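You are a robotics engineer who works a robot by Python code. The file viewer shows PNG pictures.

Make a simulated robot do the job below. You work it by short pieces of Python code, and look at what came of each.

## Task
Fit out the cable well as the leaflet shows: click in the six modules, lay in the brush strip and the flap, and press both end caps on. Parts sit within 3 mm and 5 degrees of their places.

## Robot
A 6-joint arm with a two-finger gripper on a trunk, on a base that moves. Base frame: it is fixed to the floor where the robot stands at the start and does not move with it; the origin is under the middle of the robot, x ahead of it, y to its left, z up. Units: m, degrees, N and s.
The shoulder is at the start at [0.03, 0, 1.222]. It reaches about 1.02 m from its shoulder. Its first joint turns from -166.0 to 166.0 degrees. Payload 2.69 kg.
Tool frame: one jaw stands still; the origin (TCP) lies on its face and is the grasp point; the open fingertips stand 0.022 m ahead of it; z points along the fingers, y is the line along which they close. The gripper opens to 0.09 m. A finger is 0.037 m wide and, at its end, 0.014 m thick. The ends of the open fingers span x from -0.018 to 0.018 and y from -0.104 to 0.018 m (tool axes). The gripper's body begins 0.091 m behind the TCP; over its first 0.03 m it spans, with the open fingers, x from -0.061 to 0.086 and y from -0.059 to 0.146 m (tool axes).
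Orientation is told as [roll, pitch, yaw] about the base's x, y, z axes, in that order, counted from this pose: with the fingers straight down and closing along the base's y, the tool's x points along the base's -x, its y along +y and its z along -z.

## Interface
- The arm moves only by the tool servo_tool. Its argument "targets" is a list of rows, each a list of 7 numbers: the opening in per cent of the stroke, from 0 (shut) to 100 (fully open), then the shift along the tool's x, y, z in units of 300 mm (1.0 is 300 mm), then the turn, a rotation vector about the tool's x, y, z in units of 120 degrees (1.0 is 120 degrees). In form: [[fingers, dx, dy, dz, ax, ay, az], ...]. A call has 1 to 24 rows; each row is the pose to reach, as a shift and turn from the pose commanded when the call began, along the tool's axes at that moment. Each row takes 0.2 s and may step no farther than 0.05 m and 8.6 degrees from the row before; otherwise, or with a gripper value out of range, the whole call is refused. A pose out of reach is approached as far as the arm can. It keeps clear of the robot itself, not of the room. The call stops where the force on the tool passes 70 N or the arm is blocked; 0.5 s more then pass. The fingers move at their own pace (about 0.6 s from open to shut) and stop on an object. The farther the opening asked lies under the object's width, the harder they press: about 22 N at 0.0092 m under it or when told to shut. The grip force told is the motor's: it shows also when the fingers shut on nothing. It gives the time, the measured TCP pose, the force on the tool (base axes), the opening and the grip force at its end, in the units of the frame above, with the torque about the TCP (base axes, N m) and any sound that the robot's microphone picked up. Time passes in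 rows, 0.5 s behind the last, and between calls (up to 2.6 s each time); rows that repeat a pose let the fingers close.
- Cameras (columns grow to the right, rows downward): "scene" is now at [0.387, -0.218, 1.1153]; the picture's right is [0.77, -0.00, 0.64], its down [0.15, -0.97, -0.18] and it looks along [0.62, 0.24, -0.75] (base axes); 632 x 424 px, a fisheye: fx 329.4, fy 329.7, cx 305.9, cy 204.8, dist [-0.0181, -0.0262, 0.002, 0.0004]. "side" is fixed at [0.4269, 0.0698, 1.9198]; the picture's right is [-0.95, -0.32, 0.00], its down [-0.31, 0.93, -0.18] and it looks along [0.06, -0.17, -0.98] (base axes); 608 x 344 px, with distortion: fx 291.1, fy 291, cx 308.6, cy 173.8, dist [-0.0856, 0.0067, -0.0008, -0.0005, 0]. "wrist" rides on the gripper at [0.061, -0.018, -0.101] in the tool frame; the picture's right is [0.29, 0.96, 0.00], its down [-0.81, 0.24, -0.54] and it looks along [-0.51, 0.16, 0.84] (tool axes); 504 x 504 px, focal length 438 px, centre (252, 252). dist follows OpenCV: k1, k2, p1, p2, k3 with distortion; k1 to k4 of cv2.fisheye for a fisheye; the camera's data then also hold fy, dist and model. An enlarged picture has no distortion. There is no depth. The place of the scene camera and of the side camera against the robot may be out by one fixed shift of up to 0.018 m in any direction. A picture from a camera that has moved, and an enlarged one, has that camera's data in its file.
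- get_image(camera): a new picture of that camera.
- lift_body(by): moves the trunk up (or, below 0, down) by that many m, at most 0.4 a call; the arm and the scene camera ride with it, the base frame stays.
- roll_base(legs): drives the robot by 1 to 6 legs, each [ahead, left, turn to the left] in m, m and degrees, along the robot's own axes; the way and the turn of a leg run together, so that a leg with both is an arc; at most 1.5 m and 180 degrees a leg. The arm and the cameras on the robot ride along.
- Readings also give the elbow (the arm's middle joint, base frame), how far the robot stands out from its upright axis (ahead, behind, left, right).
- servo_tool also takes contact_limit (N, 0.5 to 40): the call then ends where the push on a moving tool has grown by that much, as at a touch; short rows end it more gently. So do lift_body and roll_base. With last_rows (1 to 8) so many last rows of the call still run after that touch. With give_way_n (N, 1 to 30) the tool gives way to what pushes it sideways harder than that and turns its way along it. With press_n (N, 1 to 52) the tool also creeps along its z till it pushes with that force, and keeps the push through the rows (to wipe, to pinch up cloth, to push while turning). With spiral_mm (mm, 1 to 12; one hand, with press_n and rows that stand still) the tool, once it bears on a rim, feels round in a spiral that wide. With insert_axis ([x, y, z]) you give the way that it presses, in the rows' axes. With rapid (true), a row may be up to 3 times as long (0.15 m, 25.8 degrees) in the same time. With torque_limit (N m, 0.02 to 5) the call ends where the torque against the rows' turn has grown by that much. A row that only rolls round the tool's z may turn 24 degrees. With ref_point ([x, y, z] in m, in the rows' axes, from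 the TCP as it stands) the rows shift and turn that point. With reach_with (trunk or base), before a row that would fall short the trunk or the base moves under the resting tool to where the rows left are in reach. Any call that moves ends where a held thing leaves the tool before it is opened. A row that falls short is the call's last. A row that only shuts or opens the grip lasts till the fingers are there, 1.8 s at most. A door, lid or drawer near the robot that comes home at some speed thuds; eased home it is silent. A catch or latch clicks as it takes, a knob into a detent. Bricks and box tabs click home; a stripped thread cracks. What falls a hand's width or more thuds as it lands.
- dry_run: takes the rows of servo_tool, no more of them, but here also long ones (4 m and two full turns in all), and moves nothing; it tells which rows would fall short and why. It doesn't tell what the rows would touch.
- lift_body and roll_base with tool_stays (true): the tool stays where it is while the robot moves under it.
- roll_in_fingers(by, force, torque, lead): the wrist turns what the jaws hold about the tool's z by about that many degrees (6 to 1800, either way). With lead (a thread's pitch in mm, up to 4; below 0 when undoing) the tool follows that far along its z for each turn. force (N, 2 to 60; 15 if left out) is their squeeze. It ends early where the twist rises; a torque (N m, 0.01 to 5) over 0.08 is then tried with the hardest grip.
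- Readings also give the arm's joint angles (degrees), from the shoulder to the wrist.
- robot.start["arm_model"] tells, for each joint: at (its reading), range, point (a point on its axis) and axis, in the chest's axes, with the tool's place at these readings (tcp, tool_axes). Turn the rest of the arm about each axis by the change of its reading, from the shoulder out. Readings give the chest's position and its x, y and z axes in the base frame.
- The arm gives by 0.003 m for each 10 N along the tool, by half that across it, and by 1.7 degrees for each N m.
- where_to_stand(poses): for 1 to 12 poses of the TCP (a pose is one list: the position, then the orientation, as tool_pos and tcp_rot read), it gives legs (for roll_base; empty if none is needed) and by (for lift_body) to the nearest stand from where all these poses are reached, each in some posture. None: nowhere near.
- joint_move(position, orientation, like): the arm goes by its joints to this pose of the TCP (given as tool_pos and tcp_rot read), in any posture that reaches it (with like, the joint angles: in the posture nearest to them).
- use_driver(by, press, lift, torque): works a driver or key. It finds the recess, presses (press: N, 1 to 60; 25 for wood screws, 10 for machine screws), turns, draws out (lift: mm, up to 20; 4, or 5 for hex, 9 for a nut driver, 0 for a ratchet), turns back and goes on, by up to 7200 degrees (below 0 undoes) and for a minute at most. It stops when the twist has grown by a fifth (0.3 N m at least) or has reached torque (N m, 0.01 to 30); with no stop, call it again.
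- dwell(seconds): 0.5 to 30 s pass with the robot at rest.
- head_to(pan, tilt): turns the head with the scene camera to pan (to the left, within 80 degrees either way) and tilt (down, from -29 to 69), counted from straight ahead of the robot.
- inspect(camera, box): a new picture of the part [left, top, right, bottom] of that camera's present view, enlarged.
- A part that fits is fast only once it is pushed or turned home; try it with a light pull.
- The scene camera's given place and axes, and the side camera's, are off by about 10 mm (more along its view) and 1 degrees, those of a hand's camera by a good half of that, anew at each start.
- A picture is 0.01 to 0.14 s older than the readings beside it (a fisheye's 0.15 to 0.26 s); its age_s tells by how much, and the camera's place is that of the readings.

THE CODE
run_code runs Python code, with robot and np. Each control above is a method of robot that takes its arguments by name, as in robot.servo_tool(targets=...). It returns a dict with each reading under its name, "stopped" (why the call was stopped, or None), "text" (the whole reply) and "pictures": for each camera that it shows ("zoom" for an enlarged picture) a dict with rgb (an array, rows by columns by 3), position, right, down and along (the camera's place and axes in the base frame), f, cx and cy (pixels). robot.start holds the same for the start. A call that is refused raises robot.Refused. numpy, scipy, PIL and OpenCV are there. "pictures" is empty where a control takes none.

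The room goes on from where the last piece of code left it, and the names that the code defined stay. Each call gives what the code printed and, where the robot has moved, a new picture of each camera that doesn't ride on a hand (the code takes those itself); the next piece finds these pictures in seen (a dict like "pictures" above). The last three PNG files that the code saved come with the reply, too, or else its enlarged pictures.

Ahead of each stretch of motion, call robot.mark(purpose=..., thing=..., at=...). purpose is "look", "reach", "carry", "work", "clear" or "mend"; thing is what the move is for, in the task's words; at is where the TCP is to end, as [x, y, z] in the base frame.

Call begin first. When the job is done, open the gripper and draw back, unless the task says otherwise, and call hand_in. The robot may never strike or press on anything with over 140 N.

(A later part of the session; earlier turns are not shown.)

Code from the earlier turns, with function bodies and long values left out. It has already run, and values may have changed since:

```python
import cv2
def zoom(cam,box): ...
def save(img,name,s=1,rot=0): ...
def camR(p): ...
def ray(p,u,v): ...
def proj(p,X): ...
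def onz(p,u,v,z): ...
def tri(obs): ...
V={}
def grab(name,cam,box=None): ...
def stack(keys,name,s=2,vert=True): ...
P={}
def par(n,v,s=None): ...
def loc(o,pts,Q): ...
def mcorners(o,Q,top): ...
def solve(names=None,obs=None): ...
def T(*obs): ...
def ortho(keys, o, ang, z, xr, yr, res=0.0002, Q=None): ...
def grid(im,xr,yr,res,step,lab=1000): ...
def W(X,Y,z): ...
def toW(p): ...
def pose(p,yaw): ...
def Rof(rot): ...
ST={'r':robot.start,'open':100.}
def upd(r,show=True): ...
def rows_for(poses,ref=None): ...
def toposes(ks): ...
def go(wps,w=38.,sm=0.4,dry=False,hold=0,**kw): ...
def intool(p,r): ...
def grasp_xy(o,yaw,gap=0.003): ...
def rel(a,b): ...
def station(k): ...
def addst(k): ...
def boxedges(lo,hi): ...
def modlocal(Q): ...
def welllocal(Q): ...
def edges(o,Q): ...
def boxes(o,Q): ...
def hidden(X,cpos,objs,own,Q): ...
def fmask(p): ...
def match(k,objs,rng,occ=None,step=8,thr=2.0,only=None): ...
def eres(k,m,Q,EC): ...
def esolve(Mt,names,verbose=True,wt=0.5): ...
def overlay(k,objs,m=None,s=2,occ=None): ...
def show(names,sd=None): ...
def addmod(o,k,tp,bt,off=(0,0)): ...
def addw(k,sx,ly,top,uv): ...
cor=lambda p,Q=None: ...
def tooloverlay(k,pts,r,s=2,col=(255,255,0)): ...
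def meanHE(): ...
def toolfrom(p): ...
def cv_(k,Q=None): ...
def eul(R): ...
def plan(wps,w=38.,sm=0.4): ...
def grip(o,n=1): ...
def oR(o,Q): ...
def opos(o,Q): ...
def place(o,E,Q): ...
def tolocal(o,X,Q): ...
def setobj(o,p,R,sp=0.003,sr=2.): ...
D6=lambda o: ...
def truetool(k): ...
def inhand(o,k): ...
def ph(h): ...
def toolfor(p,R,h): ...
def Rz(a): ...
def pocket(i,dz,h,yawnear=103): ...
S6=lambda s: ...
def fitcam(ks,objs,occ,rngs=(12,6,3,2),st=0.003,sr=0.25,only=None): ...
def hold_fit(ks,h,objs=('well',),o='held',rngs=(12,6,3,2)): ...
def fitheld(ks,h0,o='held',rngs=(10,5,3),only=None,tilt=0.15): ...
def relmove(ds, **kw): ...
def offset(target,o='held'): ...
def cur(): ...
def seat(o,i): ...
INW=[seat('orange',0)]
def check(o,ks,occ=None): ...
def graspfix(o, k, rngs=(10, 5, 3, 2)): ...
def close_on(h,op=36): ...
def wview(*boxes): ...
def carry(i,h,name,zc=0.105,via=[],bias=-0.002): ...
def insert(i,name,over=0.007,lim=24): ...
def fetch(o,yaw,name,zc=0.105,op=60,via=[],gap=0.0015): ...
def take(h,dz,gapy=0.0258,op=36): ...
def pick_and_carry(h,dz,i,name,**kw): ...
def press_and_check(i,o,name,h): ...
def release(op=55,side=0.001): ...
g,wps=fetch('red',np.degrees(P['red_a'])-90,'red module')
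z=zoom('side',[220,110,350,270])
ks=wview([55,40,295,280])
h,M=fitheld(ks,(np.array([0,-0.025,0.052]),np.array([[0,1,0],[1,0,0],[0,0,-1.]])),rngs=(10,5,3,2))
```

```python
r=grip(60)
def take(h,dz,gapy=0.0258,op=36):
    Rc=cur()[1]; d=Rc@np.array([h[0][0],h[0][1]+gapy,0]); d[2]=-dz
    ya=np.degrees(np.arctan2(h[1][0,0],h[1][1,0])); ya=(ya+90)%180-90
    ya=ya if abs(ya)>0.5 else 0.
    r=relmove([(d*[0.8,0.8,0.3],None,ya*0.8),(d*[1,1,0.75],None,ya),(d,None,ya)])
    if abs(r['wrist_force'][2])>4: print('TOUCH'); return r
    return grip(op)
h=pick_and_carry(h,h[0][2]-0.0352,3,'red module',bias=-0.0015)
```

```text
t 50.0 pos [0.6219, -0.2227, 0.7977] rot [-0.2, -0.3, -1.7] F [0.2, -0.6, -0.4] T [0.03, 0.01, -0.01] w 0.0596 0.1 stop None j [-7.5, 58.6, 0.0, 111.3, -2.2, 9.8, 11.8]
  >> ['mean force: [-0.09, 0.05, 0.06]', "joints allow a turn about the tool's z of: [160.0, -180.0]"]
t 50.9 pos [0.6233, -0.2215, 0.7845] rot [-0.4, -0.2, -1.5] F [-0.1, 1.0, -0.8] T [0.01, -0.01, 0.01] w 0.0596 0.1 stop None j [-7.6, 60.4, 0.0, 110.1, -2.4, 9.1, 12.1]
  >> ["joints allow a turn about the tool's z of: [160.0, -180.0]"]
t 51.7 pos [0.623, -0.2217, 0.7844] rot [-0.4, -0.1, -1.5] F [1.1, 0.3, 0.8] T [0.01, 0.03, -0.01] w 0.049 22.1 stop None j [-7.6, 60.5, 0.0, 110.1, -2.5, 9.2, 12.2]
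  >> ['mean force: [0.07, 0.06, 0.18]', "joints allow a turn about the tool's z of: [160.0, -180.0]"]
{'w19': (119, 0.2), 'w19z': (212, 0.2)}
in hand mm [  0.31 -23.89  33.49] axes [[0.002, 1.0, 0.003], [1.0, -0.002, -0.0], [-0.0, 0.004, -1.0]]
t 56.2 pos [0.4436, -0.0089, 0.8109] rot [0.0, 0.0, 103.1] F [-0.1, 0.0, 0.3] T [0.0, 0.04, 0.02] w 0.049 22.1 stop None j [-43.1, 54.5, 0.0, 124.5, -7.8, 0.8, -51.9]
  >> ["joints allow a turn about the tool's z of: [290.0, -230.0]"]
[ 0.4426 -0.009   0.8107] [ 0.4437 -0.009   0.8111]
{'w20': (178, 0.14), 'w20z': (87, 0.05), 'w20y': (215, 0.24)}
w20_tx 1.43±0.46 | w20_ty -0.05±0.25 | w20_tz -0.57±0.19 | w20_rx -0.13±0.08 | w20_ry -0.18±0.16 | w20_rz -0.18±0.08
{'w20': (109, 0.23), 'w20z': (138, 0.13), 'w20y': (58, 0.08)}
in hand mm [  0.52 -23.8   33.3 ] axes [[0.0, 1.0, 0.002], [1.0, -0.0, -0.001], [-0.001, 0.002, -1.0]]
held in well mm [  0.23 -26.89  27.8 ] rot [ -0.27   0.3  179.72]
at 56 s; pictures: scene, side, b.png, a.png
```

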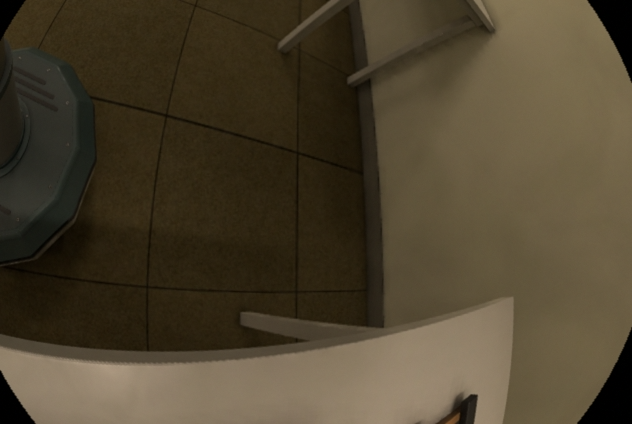

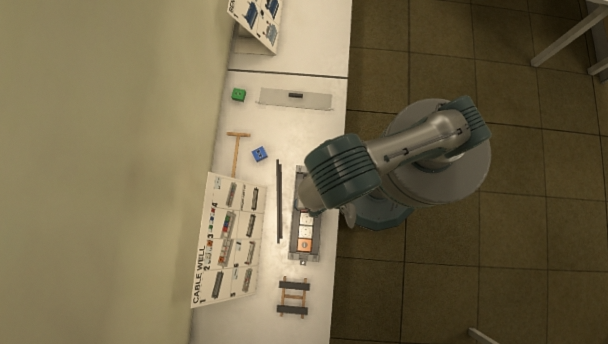

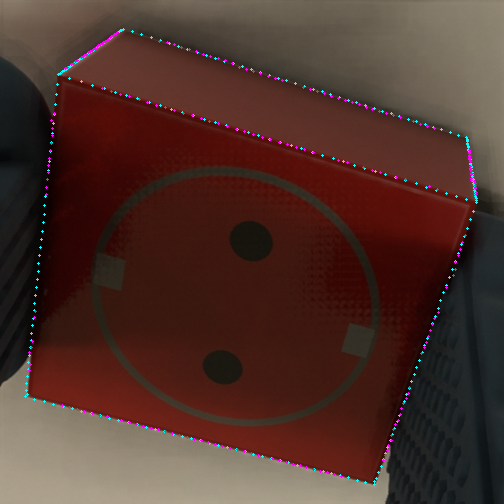

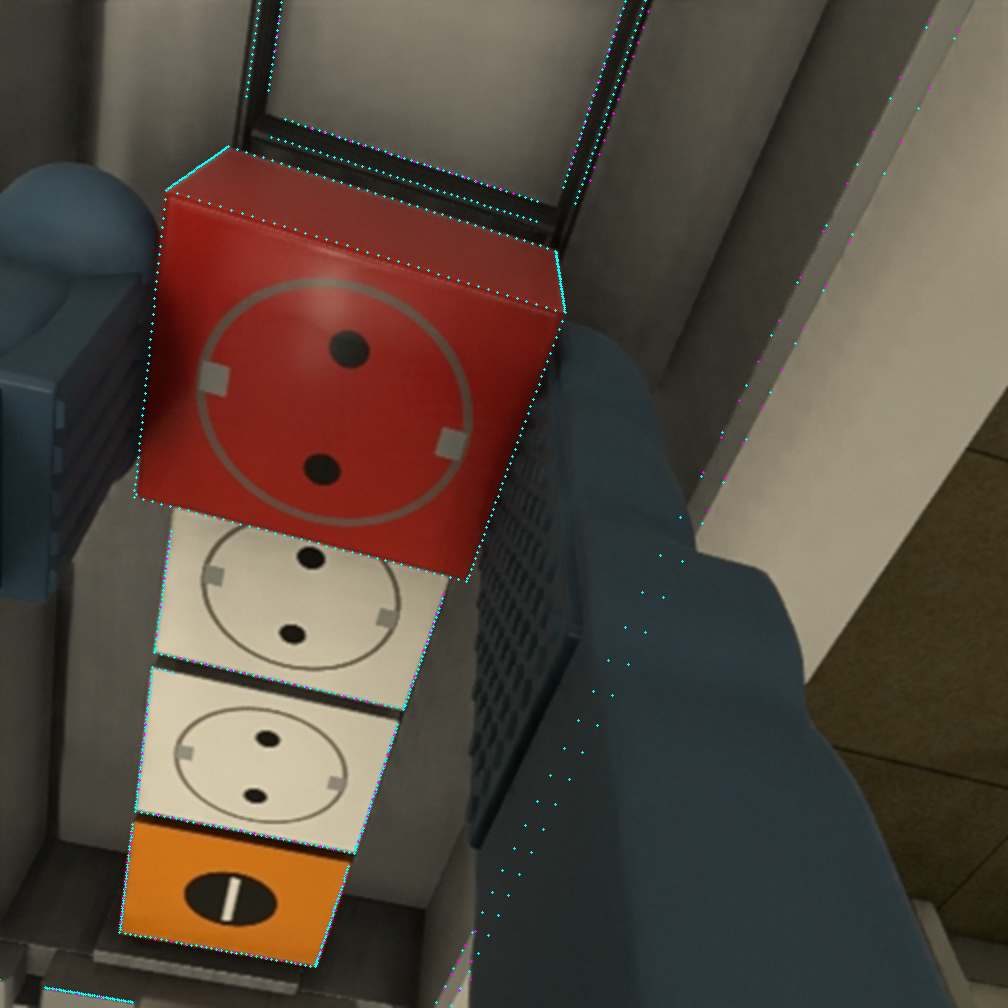

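```python
ok=press_and_check(3,'red','red module',h); print(ok)
```

```text
shift [-0.0008  0.0023 -0.0225] 0.2747146614335634
t 58.4 pos [0.4439, -0.0065, 0.7909] rot [0.3, 0.1, 103.0] F [1.1, -6.9, -0.7] T [-0.14, -0.16, -0.06] w 0.049 21.7 stop stopped in row 7: the force on the tool changed by as much as was asked; the commanded pose now lies on the row's line, as far along as the tool got j [-43.5, 57.8, 0.0, 122.4, -7.7, -0.2, -51.5]
  >> ["joints allow a turn about the tool's z of: [350.0, -180.0]", 'heard: snap', "stopped in row 7: the force on the tool changed by as much as was asked; the commanded pose now lies on the row's line, as far along as the tool got"]
{'w21': (164, 0.12), 'w21z': (100, 0.05), 'w21y': (211, 0.26)}
w21_tx 1.55±0.40 | w21_ty -0.45±0.24 | w21_tz -0.40±0.17 | w21_rx -0.06±0.09 | w21_ry -0.25±0.16 | w21_rz -0.24±0.07
{'w21': (106, 0.19), 'w21z': (122, 0.42), 'w21y': (57, 0.19)}
in hand mm [  0.32 -23.8   33.22] axes [[0.004, 1.0, -0.002], [1.0, -0.004, -0.0], [-0.001, -0.002, -1.0]]
held in well mm [  0.01 -23.88   6.02] rot [ -0.1    0.15 179.78]
True
at 58 s; pictures: scene, side, c.png
```

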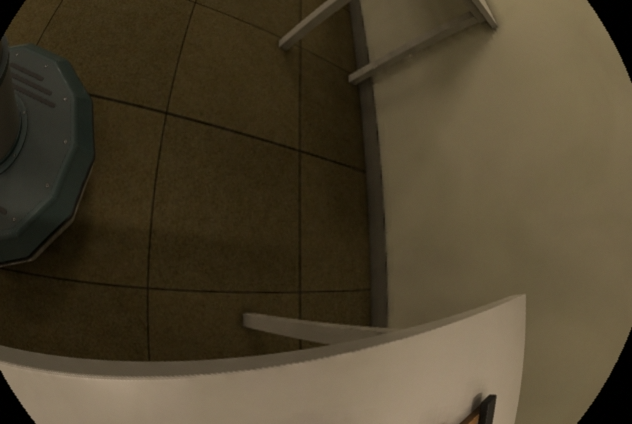

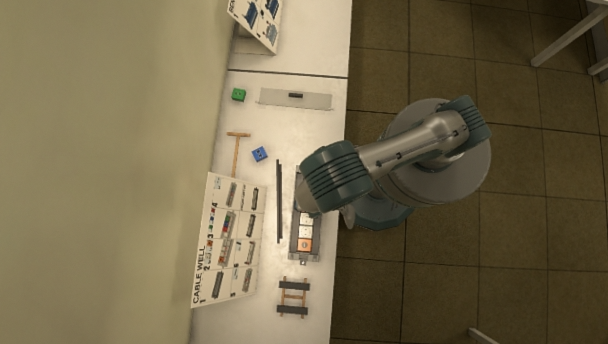

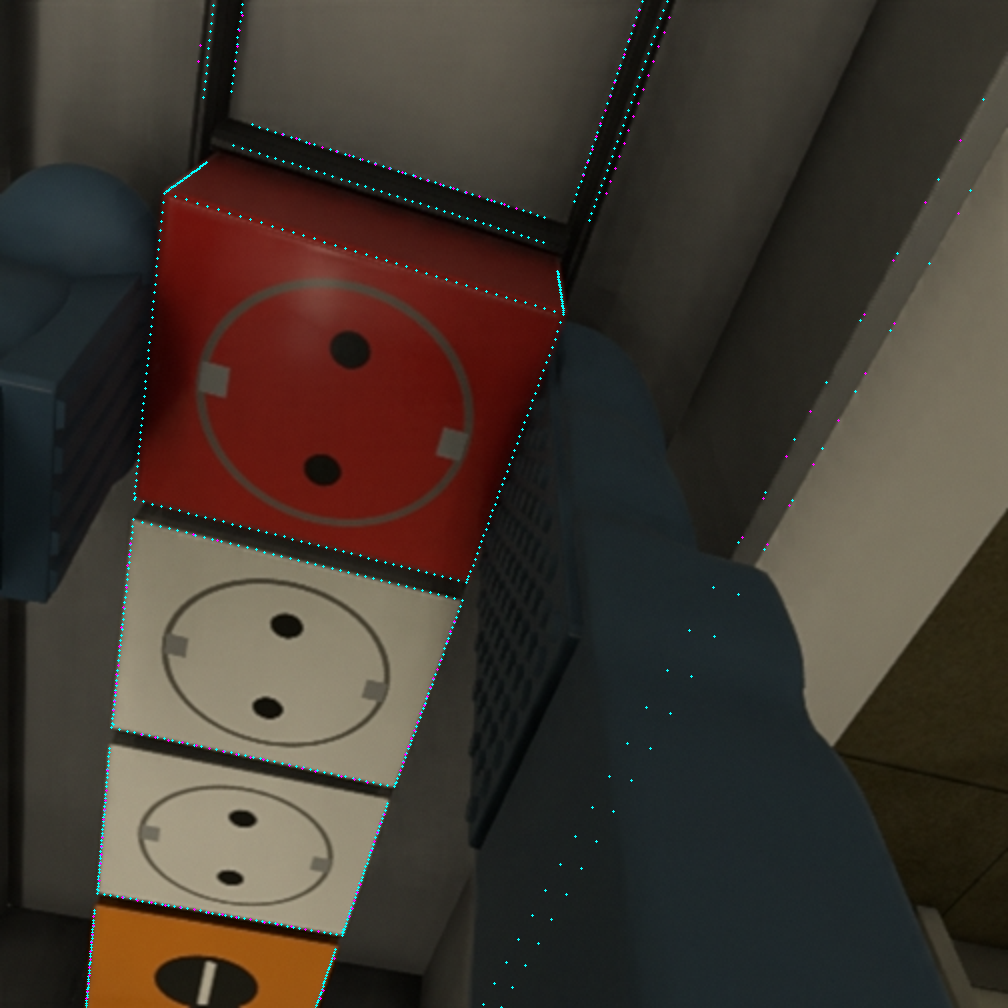

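```python
robot.mark(purpose='clear',thing='red module',at=[float(x) for x in cur()[0]+[0,0,0.06]])
r=release()
g,wps=fetch('blue',np.degrees(P['blue_a'])+90,'blue module')
go(wps,dry=True)
r=go(wps); print(g,cur()[0])
ks=wview(); h,M=graspfix('blue',ks[0])
save(overlay(ks[0],['held'],M[ks[0]]),'a.png')
```

```text
t 59.5 pos [0.4414, -0.0067, 0.791] rot [0.0, -0.2, 103.4] F [-0.9, 0.0, -0.4] T [0.01, -0.04, -0.02] w 0.0547 0.1 stop None j [-43.6, 57.8, 0.0, 123.0, -6.8, -1.1, -52.7]
  >> ["joints allow a turn about the tool's z of: [340.0, -180.0]"]
13 rows; every row is in reach
t 62.4 pos [0.7006, -0.161, 0.8123] rot [0.0, 0.1, 135.6] F [-0.3, -0.1, -0.5] T [-0.02, 0.0, -0.03] w 0.0588 0.0 stop None j [-12.4, 61.3, 0.0, 95.3, -0.4, 23.3, -122.5]
  >> ["joints allow a turn about the tool's z of: [290.0, -50.0]"]
[ 0.7005 -0.1621  0.7864] [ 0.7006 -0.1615  0.8137]
{'w22': (63, 0.06)}
in hand mm [  0.26 -25.92  62.69] axes [[0.003, -1.0, 0.001], [-1.0, -0.003, 0.002], [-0.002, -0.001, -1.0]]
at 62 s; pictures: scene, side, a.png
```

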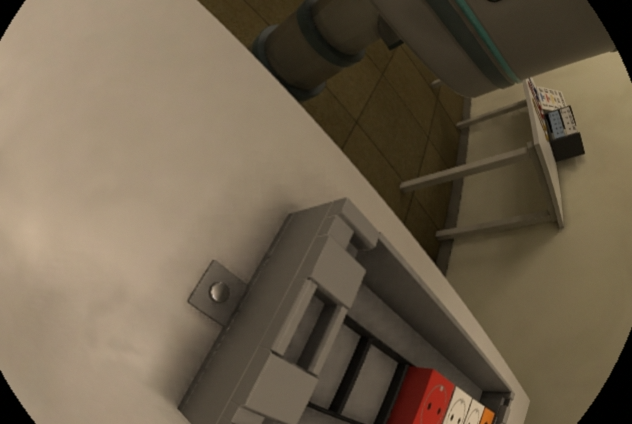

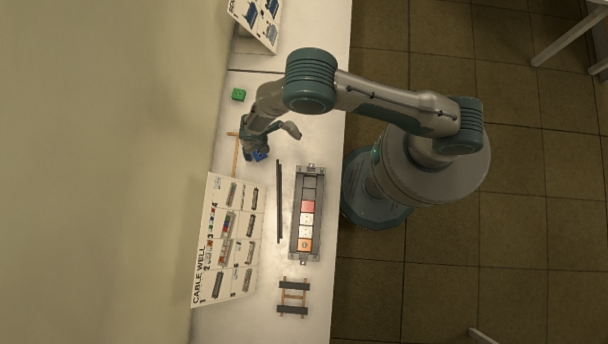

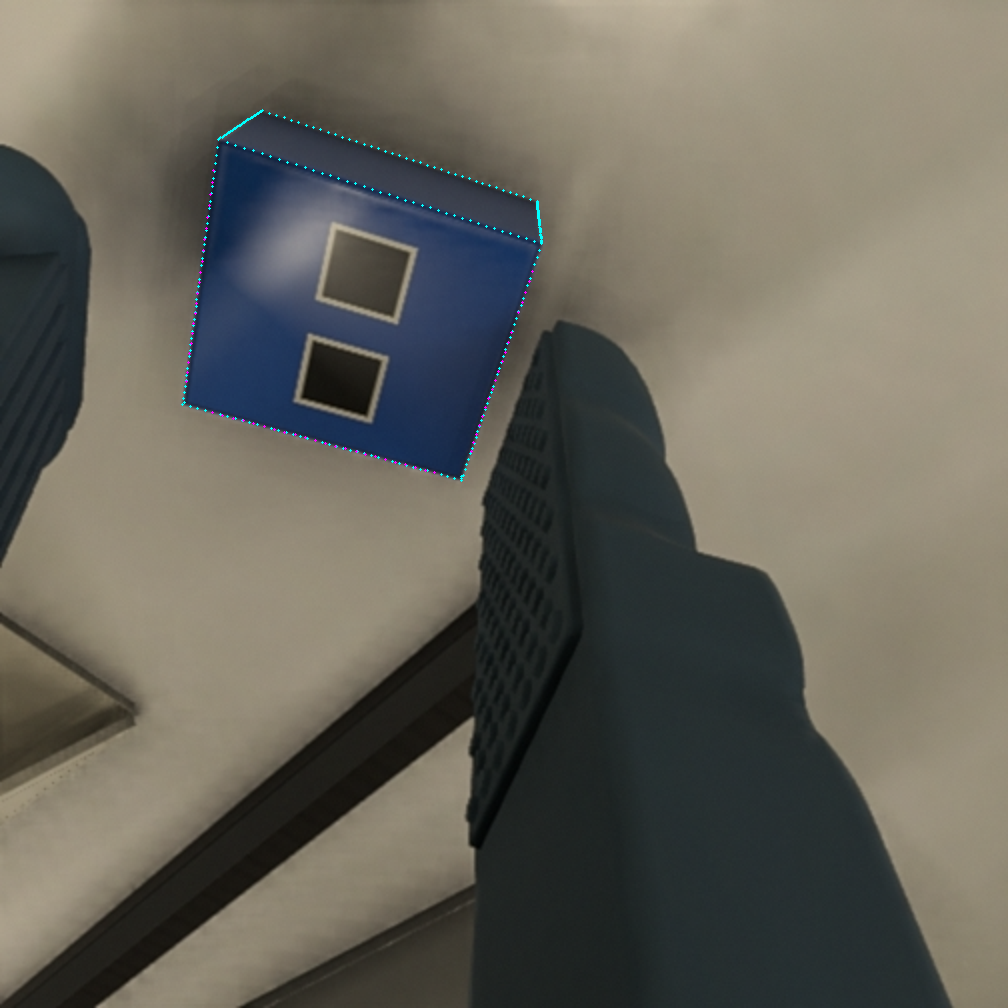

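```python
grab('c22A','scene',[220,190,400,424]);addst('c22A')
h=pick_and_carry(h,h[0][2]-0.0362,4,'blue module',bias=-0.0015)
```

```text
t 63.4 pos [0.6999, -0.1626, 0.7864] rot [0.0, 0.1, 135.6] F [0.5, -0.2, 0.6] T [0.0, -0.04, -0.03] w 0.0588 0.1 stop None j [-12.4, 64.7, 0.0, 93.7, -0.4, 21.5, -122.4]
  >> ["joints allow a turn about the tool's z of: [290.0, -50.0]"]
t 64.2 pos [0.6997, -0.1632, 0.787] rot [-0.3, 0.0, 135.6] F [-0.1, 0.7, 0.0] T [-0.01, 0.04, 0.04] w 0.049 21.6 stop None j [-12.3, 64.5, 0.0, 94.0, 0.2, 21.0, -123.1]
  >> ['mean force: [0.07, 0.01, -0.02]', "joints allow a turn about the tool's z of: [290.0, -50.0]"]
{'w23': (27, 0.09), 'w23z': (45, 0.05)}
in hand mm [  0.85 -23.79  35.32] axes [[0.004, -1.0, 0.001], [-1.0, -0.004, 0.002], [-0.002, -0.001, -1.0]]
t 67.2 pos [0.4547, -0.0564, 0.8137] rot [0.2, 0.1, 103.6] F [-1.0, -0.4, -0.8] T [0.0, -0.01, -0.02] w 0.049 22.5 stop None j [-36.8, 54.0, 0.0, 128.0, 2.0, -2.0, -68.4]
  >> ["joints allow a turn about the tool's z of: [270.0, -140.0]"]
[ 0.4541 -0.0563  0.8126] [ 0.4545 -0.056   0.814 ]
{'w24': (164, 0.18), 'w24z': (113, 0.27), 'w24y': (213, 0.24)}
w24_tx 1.62±0.47 | w24_ty -1.83±0.28 | w24_tz 0.94±0.20 | w24_rx -0.13±0.09 | w24_ry -0.12±0.16 | w24_rz -0.09±0.08
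{'w24': (64, 0.07), 'w24z': (84, 0.04), 'w24y': (38, 0.08)}
in hand mm [  0.03 -23.17  36.31] axes [[0.004, -1.0, 0.001], [-1.0, -0.004, 0.001], [-0.001, -0.001, -1.0]]
held in well mm [ -1.12 -74.67  25.44] rot [ 0.14 -0.16  0.01]
at 67 s; pictures: scene, side, b.png, a.png
```

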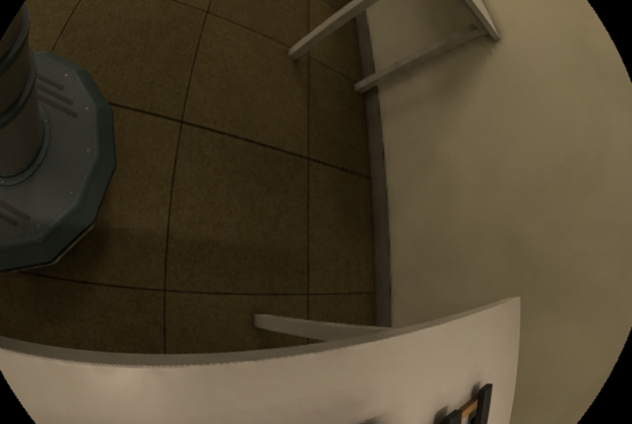

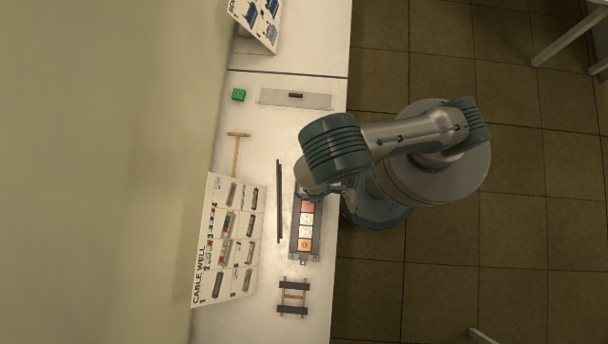

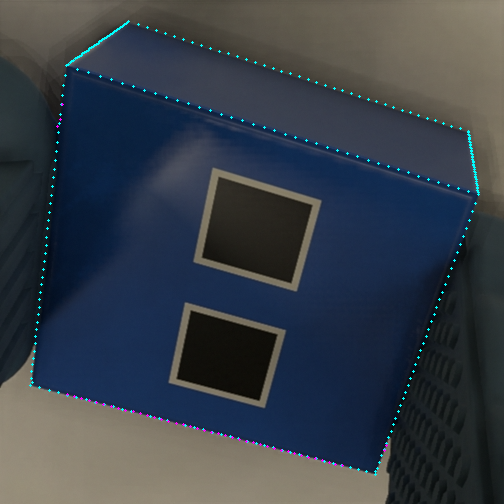

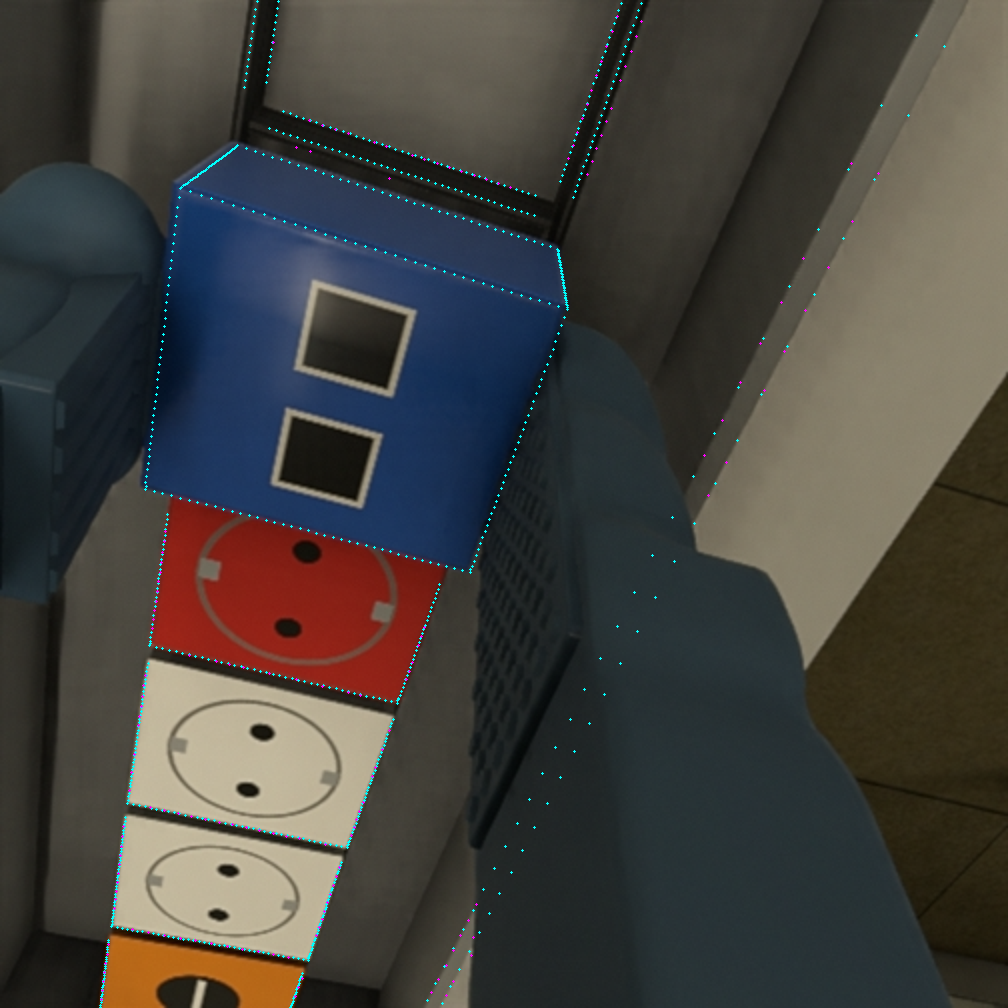

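```python
def nominal(o,i): setobj(o,W(0,(2.5-i)*0.049,0.0068),Rz(np.degrees(P['well_a'])))
for i,o in enumerate(INW): nominal(o,i)
def fmask(p):
    if '_m' not in p:
        im=cv2.GaussianBlur(p['rgb'].astype(np.float32),(0,0),1.5); r,g,b=im[...,0],im[...,1],im[...,2]
        m=((g>r+3)&(b>r+4)&(b<g*1.3)&(b>g*0.85)&(g-r>b-g)).astype(np.uint8); m=cv2.morphologyEx(m,cv2.MORPH_OPEN,np.ones((5,5),np.uint8))
        p['_m']=cv2.dilate(m,np.ones((7,7),np.uint8))>0
    return p['_m']
ks=['w24','w24z','w24y']
for k in ks+['w23','w23z']: V[k].pop('_m',None)
V['w23z']['_m']=np.zeros((504,504),bool)
h,M=fitheld(['w23z'],(np.array([0.0008,-0.0238,0.0353]),h[1]),rngs=(4,3,2)); save(overlay('w23z',['held'],M['w23z']),'b.png')
h,M=hold_fit(ks,h,objs=['well']+INW,rngs=(4,3,2))
save(overlay(ks[0],['well','held']+INW,M[ks[0]]),'a.png')
```

```text
{'w23z': (214, 0.39)}
in hand mm [  0.56 -23.88  35.64] axes [[0.005, -1.0, 0.002], [-1.0, -0.005, 0.002], [-0.002, -0.002, -1.0]]
{'w24': (180, 0.17), 'w24z': (87, 0.09), 'w24y': (258, 0.28)}
w24_tx 1.17±0.45 | w24_ty -1.35±0.26 | w24_tz 0.39±0.18 | w24_rx -0.01±0.08 | w24_ry 0.02±0.15 | w24_rz -0.06±0.07
{'w24': (94, 0.31), 'w24z': (146, 0.19), 'w24y': (34, 0.13)}
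in hand mm [  0.92 -23.72  35.03] axes [[0.007, -1.0, -0.001], [-1.0, -0.007, 0.002], [-0.002, 0.001, -1.0]]
held in well mm [ -0.45 -75.69  27.27] rot [-0.13 -0.08 -0.08]
at 67 s; pictures: b.png, a.png
```

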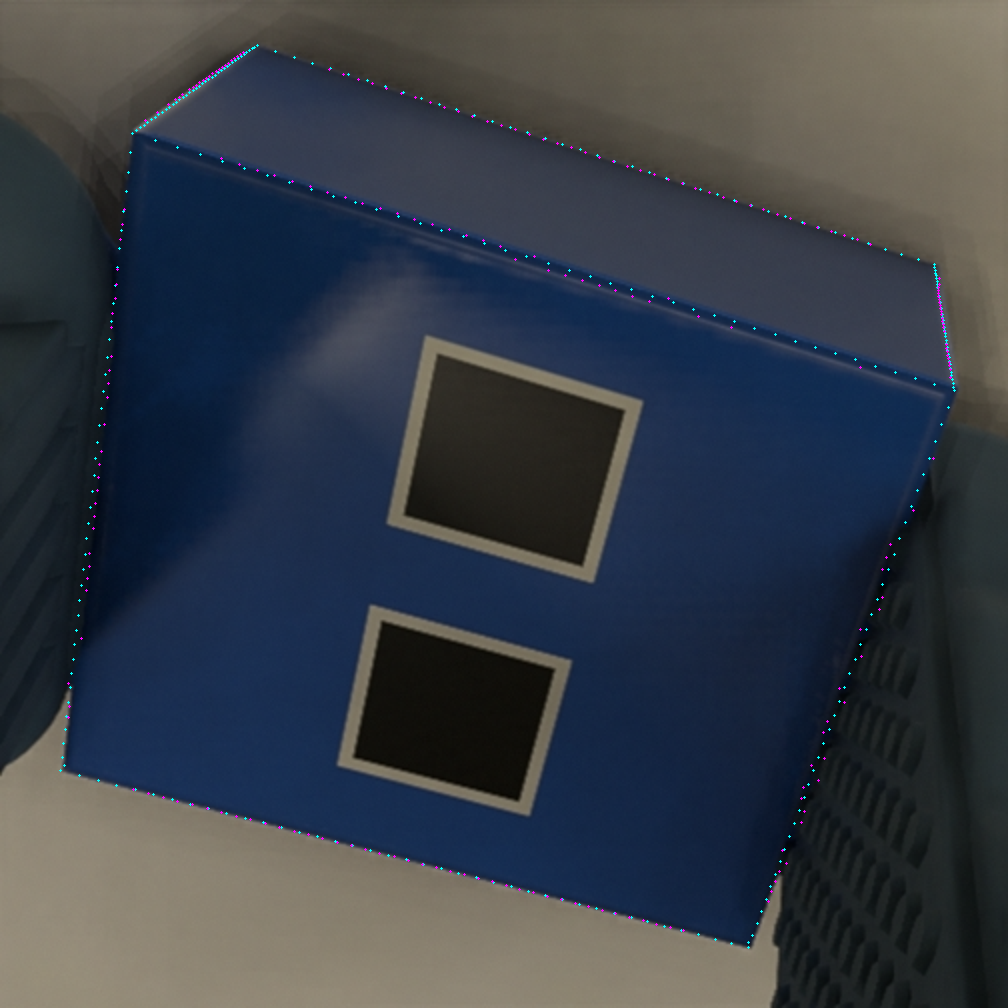

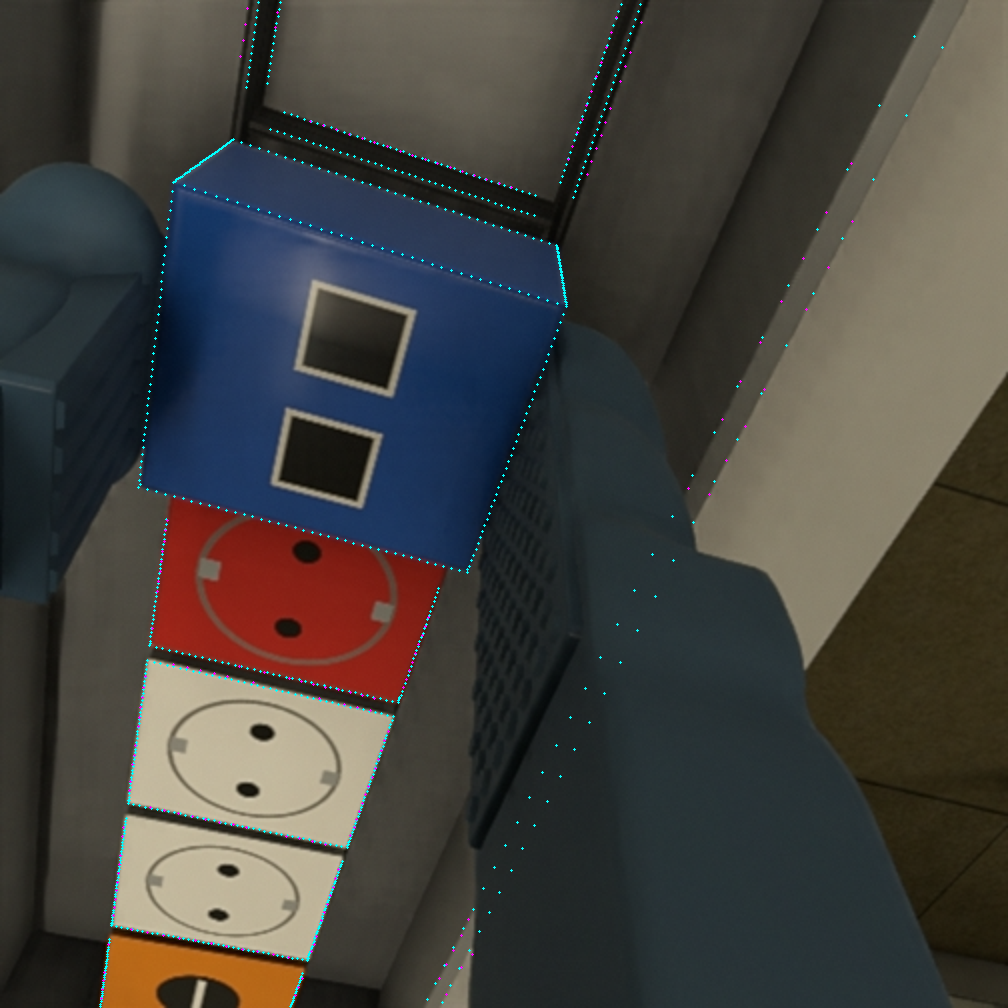

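```python
ok=press_and_check(4,'blue','blue module',h); print(ok)
```

```text
shift [-0.0001  0.0022 -0.022 ] 0.08469519406544634
t 69.3 pos [0.4555, -0.0537, 0.7915] rot [-0.1, 0.3, 103.1] F [1.7, -3.7, 1.8] T [-0.03, -0.1, -0.04] w 0.049 22.1 stop stopped in row 7: the force on the tool changed by as much as was asked; the commanded pose now lies on the row's line, as far along as the tool got j [-37.4, 57.2, 0.0, 126.3, 5.6, -3.8, -71.0]
  >> ["joints allow a turn about the tool's z of: [250.0, -120.0]", 'heard: snap', "stopped in row 7: the force on the tool changed by as much as was asked; the commanded pose now lies on the row's line, as far along as the tool got"]
{'w25': (174, 0.1), 'w25z': (100, 0.11), 'w25y': (231, 0.14)}
w25_tx 0.81±0.41 | w25_ty -0.33±0.22 | w25_tz 0.04±0.16 | w25_rx -0.04±0.09 | w25_ry 0.03±0.16 | w25_rz -0.17±0.07
{'w25': (95, 0.28), 'w25z': (121, 0.54), 'w25y': (42, 0.26)}
in hand mm [  0.7  -23.67  35.09] axes [[0.005, -1.0, -0.003], [-1.0, -0.005, 0.002], [-0.002, 0.003, -1.0]]
held in well mm [  0.06 -73.28   6.66] rot [-0.41 -0.35 -0.5 ]
True
at 69 s; pictures: scene, side, c.png
```

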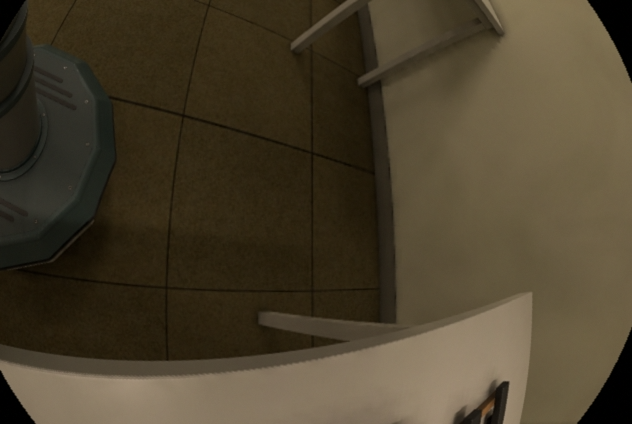

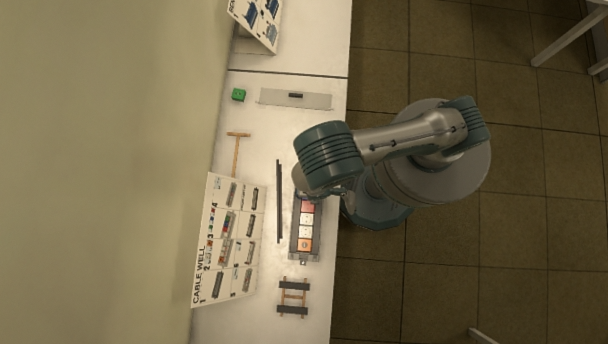

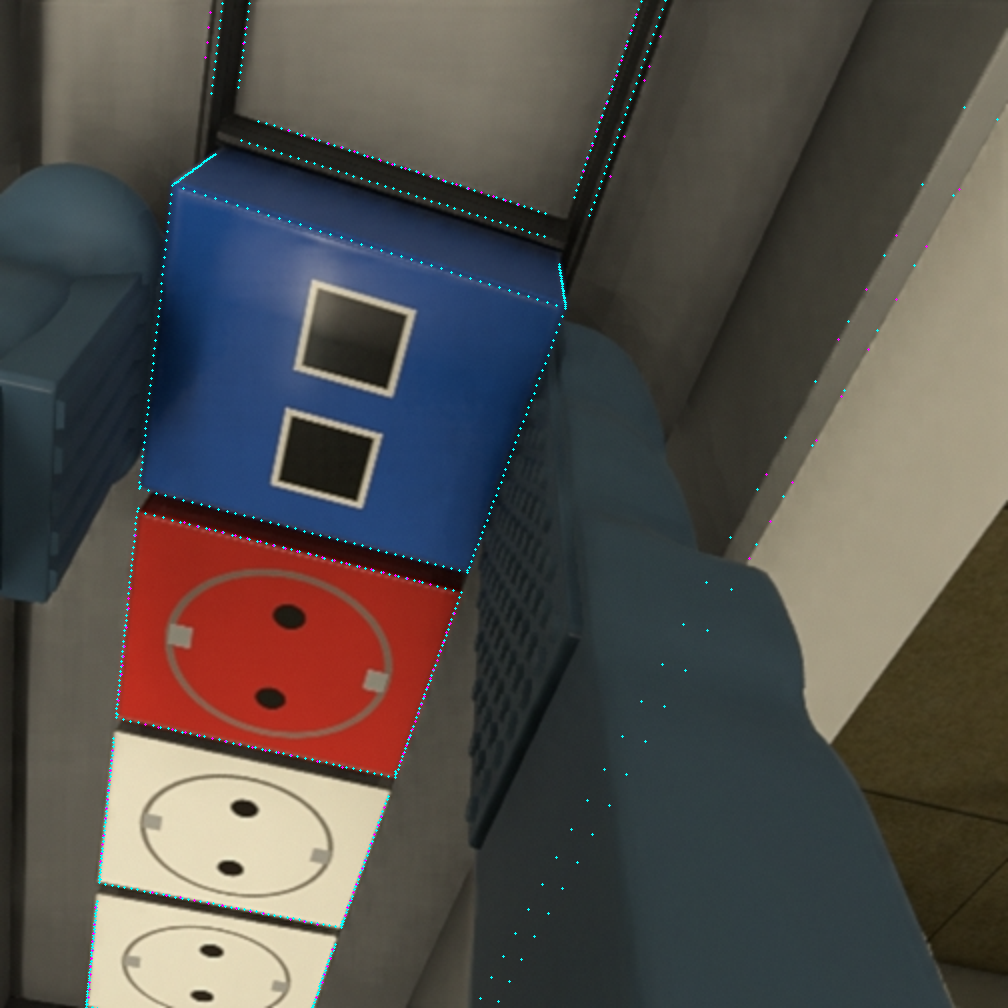

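```python
nominal(INW[-1],4)
grab('sH2','side',[200,70,330,170])
ps,Rs=np.array([0.8465,-0.2973,0.8142]),Rof([0,0,154.7])
for u,v in [(315,265),(322,300),(330,335),(345,360),(365,375),(395,372),(292,205),(325,170),(237,90),(255,125)]:
    o,d=ray(cv_('sH2'),u/2,v/2); o=Rs.T@(o-ps); d=Rs.T@d
    print((u,v),[((o+d*(x-o[0])/d[0])*1000).round(0) for x in (0.015,0,-0.015)])
```

```text
(315, 265) [array([ 15., -65., -77.]), array([   0.,  -67., -106.]), array([ -15.,  -69., -134.])]
(322, 300) [array([ 15., -74., -43.]), array([  0., -76., -72.]), array([ -15.,  -78., -101.])]
(330, 335) [array([ 15., -83.,  -6.]), array([  0., -85., -36.]), array([-15., -86., -66.])]
(345, 360) [array([ 15., -85.,  30.]), array([  0., -87.,  -1.]), array([-15., -89., -32.])]
(365, 375) [array([ 15., -82.,  64.]), array([  0., -83.,  32.]), array([-15., -85.,  -0.])]
(395, 372) [array([ 15., -66.,  90.]), array([  0., -68.,  58.]), array([-15., -70.,  25.])]
(292, 205) [array([  15.,  -55., -139.]), array([   0.,  -58., -166.]), array([ -15.,  -60., -192.])]
(325, 170) [array([  15.,  -30., -142.]), array([   0.,  -34., -168.]), array([ -15.,  -37., -195.])]
(237, 90) [array([  15.,  -44., -246.]), array([   0.,  -47., -270.]), array([ -15.,  -50., -293.])]
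(255, 125) [array([  15.,  -47., -215.]), array([   0.,  -49., -239.]), array([ -15.,  -52., -264.])]
at 69 s; pictures: 285_zoom.png
```

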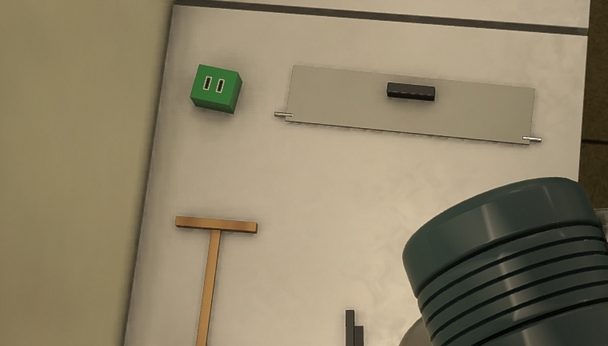

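```python
robot.mark(purpose='clear',thing='blue module',at=[float(x) for x in cur()[0]+[0,0,0.06]])
r=release()
g,wps=fetch('green',np.degrees(P['green_a'])+90,'green module',op=58,gap=0.003)
wps=wps[:1]+[(wps[1][0]+[-0.012,0,0],)+wps[1][1:]]+wps[2:]
go(wps,dry=True)
r=go(wps); print(g,cur()[0])
ks=wview(); h,M=graspfix('green',ks[0])
save(overlay(ks[0],['held'],M[ks[0]]),'a.png')
z=zoom('side',[200,50,310,140]);save(z['rgb'],'b.png',2)
```

```text
t 70.2 pos [0.4539, -0.0529, 0.792] rot [-0.2, 0.3, 103.6] F [-2.2, -1.2, 1.0] T [-0.04, 0.01, -0.04] w 0.0548 0.2 stop None j [-37.4, 57.3, 0.0, 126.3, 5.1, -3.7, -71.0]
  >> ["joints allow a turn about the tool's z of: [250.0, -110.0]"]
18 rows; every row is in reach
t 75.0 pos [0.8708, -0.3599, 0.8095] rot [0.3, -0.3, 95.8] F [-1.4, -0.6, 0.6] T [0.04, -0.05, 0.0] w 0.058 0.1 stop None j [6.3, 79.1, 0.0, 50.5, 0.3, 50.5, -101.8]
  >> ["joints allow a turn about the tool's z of: [270.0, -70.0]"]
[ 0.8673 -0.3629  0.7864] [ 0.8702 -0.3601  0.8094]
{'w26': (125, 0.16)}
in hand mm [  3.38 -25.14  58.53] axes [[-0.0, -1.0, -0.004], [-1.0, 0.0, 0.006], [-0.006, 0.004, -1.0]]
at 75 s; pictures: scene, side, a.png, b.png
```

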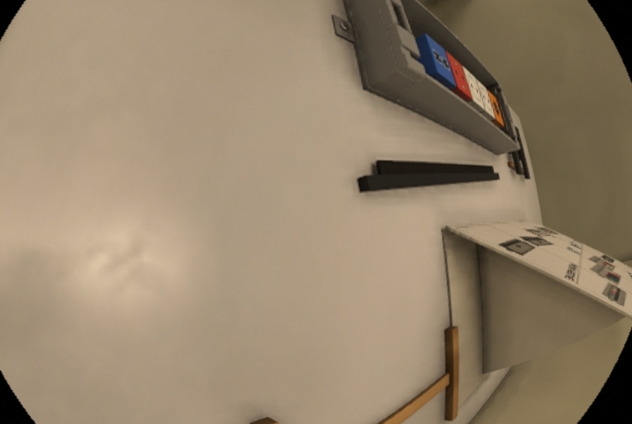

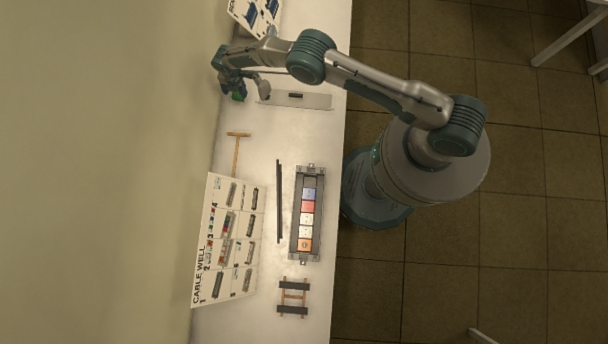

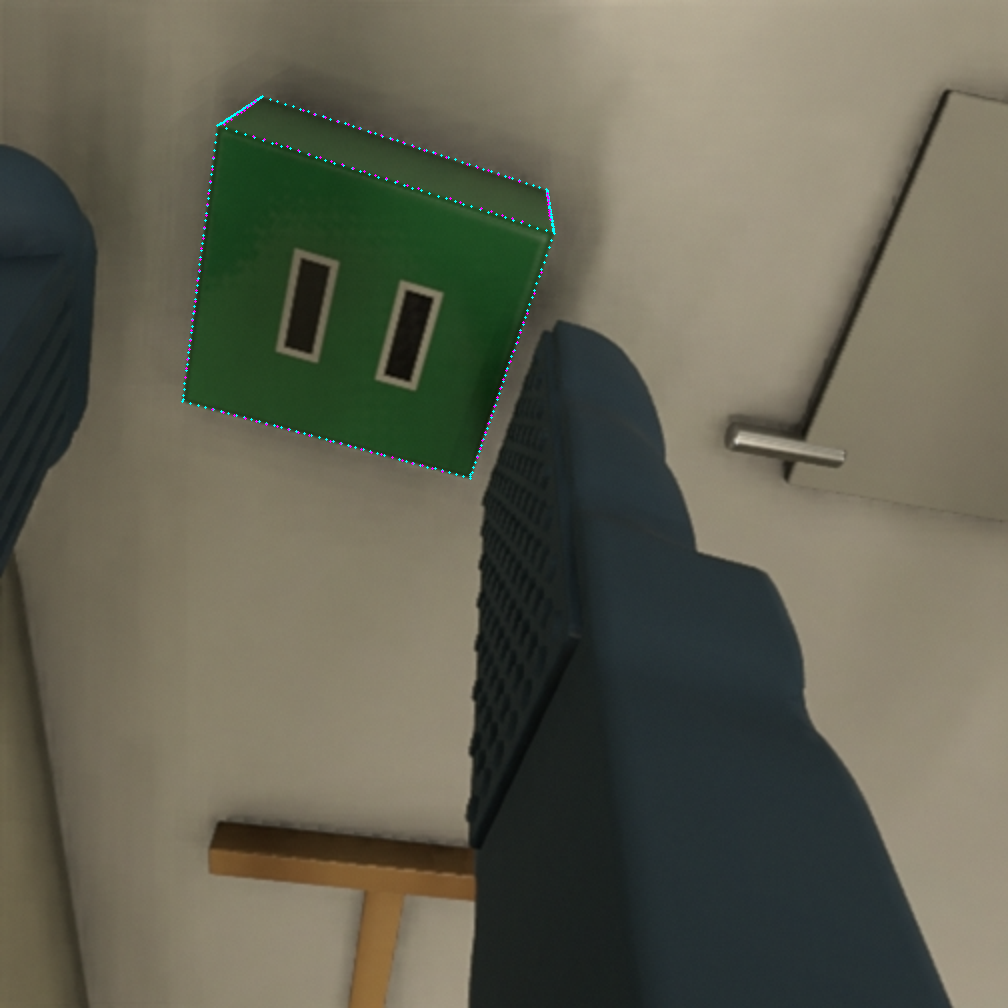

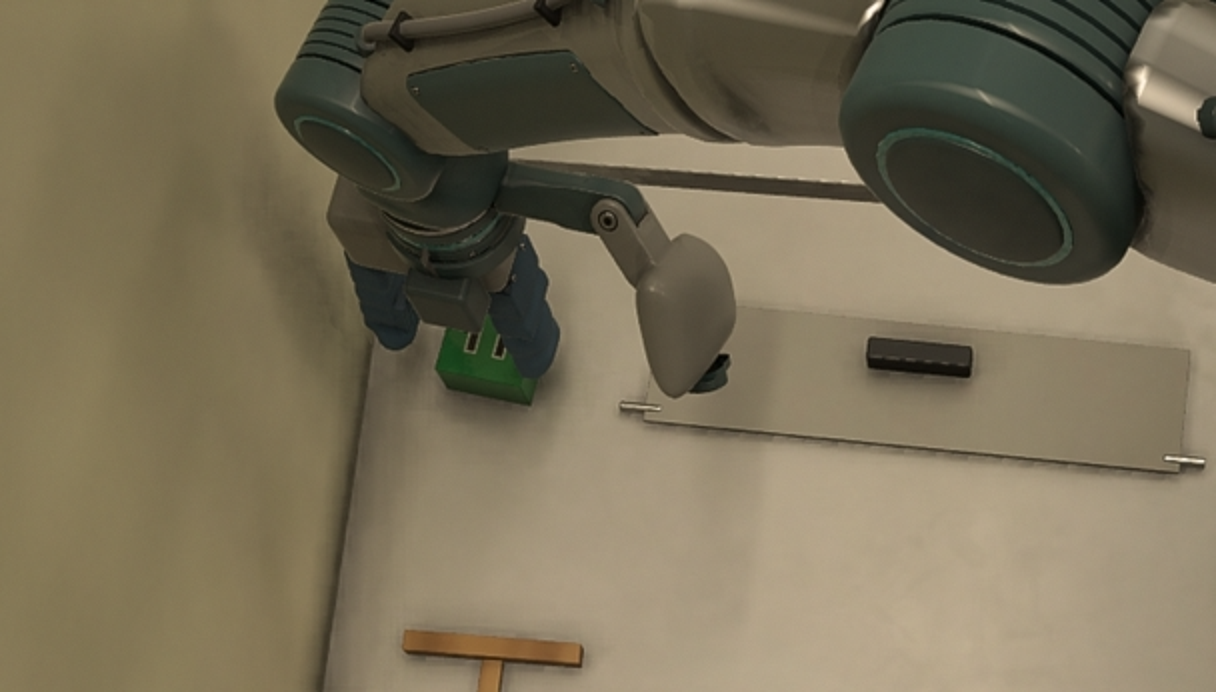

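```python
grab('c26S','scene',[345,140,510,215]);grab('c26W','scene',[325,0,540,170]);grab('w26F','wrist',[344,30,504,270]);addst('c26S')
def carry(i,h,name,zc=0.105,via=[],bias=-0.002,hov=0.021):
    t,e=pocket(i,hov,h); t=t+(W(0,bias,0)-W(0,0,0)); p0=cur()[0]; zc=P['zt']+zc
    robot.mark(purpose='carry',thing=name,at=[float(x) for x in pocket(i,0.002,h)[0]])
    return t,[(np.r_[p0[:2]+[-0.005,0],zc],None,None,0.15)]+via+[(np.r_[t[:2],zc+0.005],e[2],None,0.22),(t,None,None,0.07)]
h=pick_and_carry(h,h[0][2]-0.0362,5,'green module',bias=0,hov=0.038)
```

```text
t 76.0 pos [0.8706, -0.3653, 0.7864] rot [0.4, -0.4, 95.7] F [-0.1, 0.2, -0.5] T [-0.01, -0.05, -0.01] w 0.058 0.1 stop None j [6.7, 82.2, 0.0, 47.7, 0.3, 50.3, -102.2]
  >> ["joints allow a turn about the tool's z of: [270.0, -70.0]"]
t 76.7 pos [0.8705, -0.3656, 0.7867] rot [0.4, -0.3, 95.7] F [0.0, -0.4, 1.1] T [0.01, -0.03, -0.01] w 0.0486 21.7 stop None j [6.7, 82.2, 0.0, 47.7, 0.4, 50.2, -102.3]
  >> ['mean force: [0.52, -0.01, 0.16]', "joints allow a turn about the tool's z of: [270.0, -70.0]"]
{'w27': (117, 0.21), 'w27z': (205, 0.14)}
in hand mm [ -2.61 -23.62  35.5 ] axes [[0.001, -1.0, -0.002], [-1.0, -0.001, 0.007], [-0.007, 0.002, -1.0]]
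t 81.5 pos [0.4651, -0.1073, 0.8306] rot [0.0, 0.1, 103.3] F [0.0, -0.5, -0.7] T [-0.01, -0.01, 0.03] w 0.0486 21.7 stop None j [-29.3, 51.3, 0.0, 132.3, 2.9, -3.6, -76.7]
  >> ["joints allow a turn about the tool's z of: [260.0, -100.0]"]
[ 0.4663 -0.1059  0.8299] [ 0.465  -0.1075  0.8299]
{'w28': (180, 0.24), 'w28z': (59, 0.19), 'w28y': (232, 0.25)}
w28_tx 1.11±0.55 | w28_ty -0.46±0.29 | w28_tz -0.63±0.19 | w28_rx 0.07±0.09 | w28_ry 0.00±0.16 | w28_rz -0.15±0.11
{'w28': (81, 0.3), 'w28z': (128, 0.2), 'w28y': (40, 0.17)}
in hand mm [ -2.22 -23.67  35.07] axes [[0.003, -1.0, -0.005], [-1.0, -0.003, 0.007], [-0.007, 0.005, -1.0]]
held in well mm [  -2.31 -125.66   43.61] rot [-0.48 -0.45 -0.08]
at 81 s; pictures: scene, side, b.png, a.png
```

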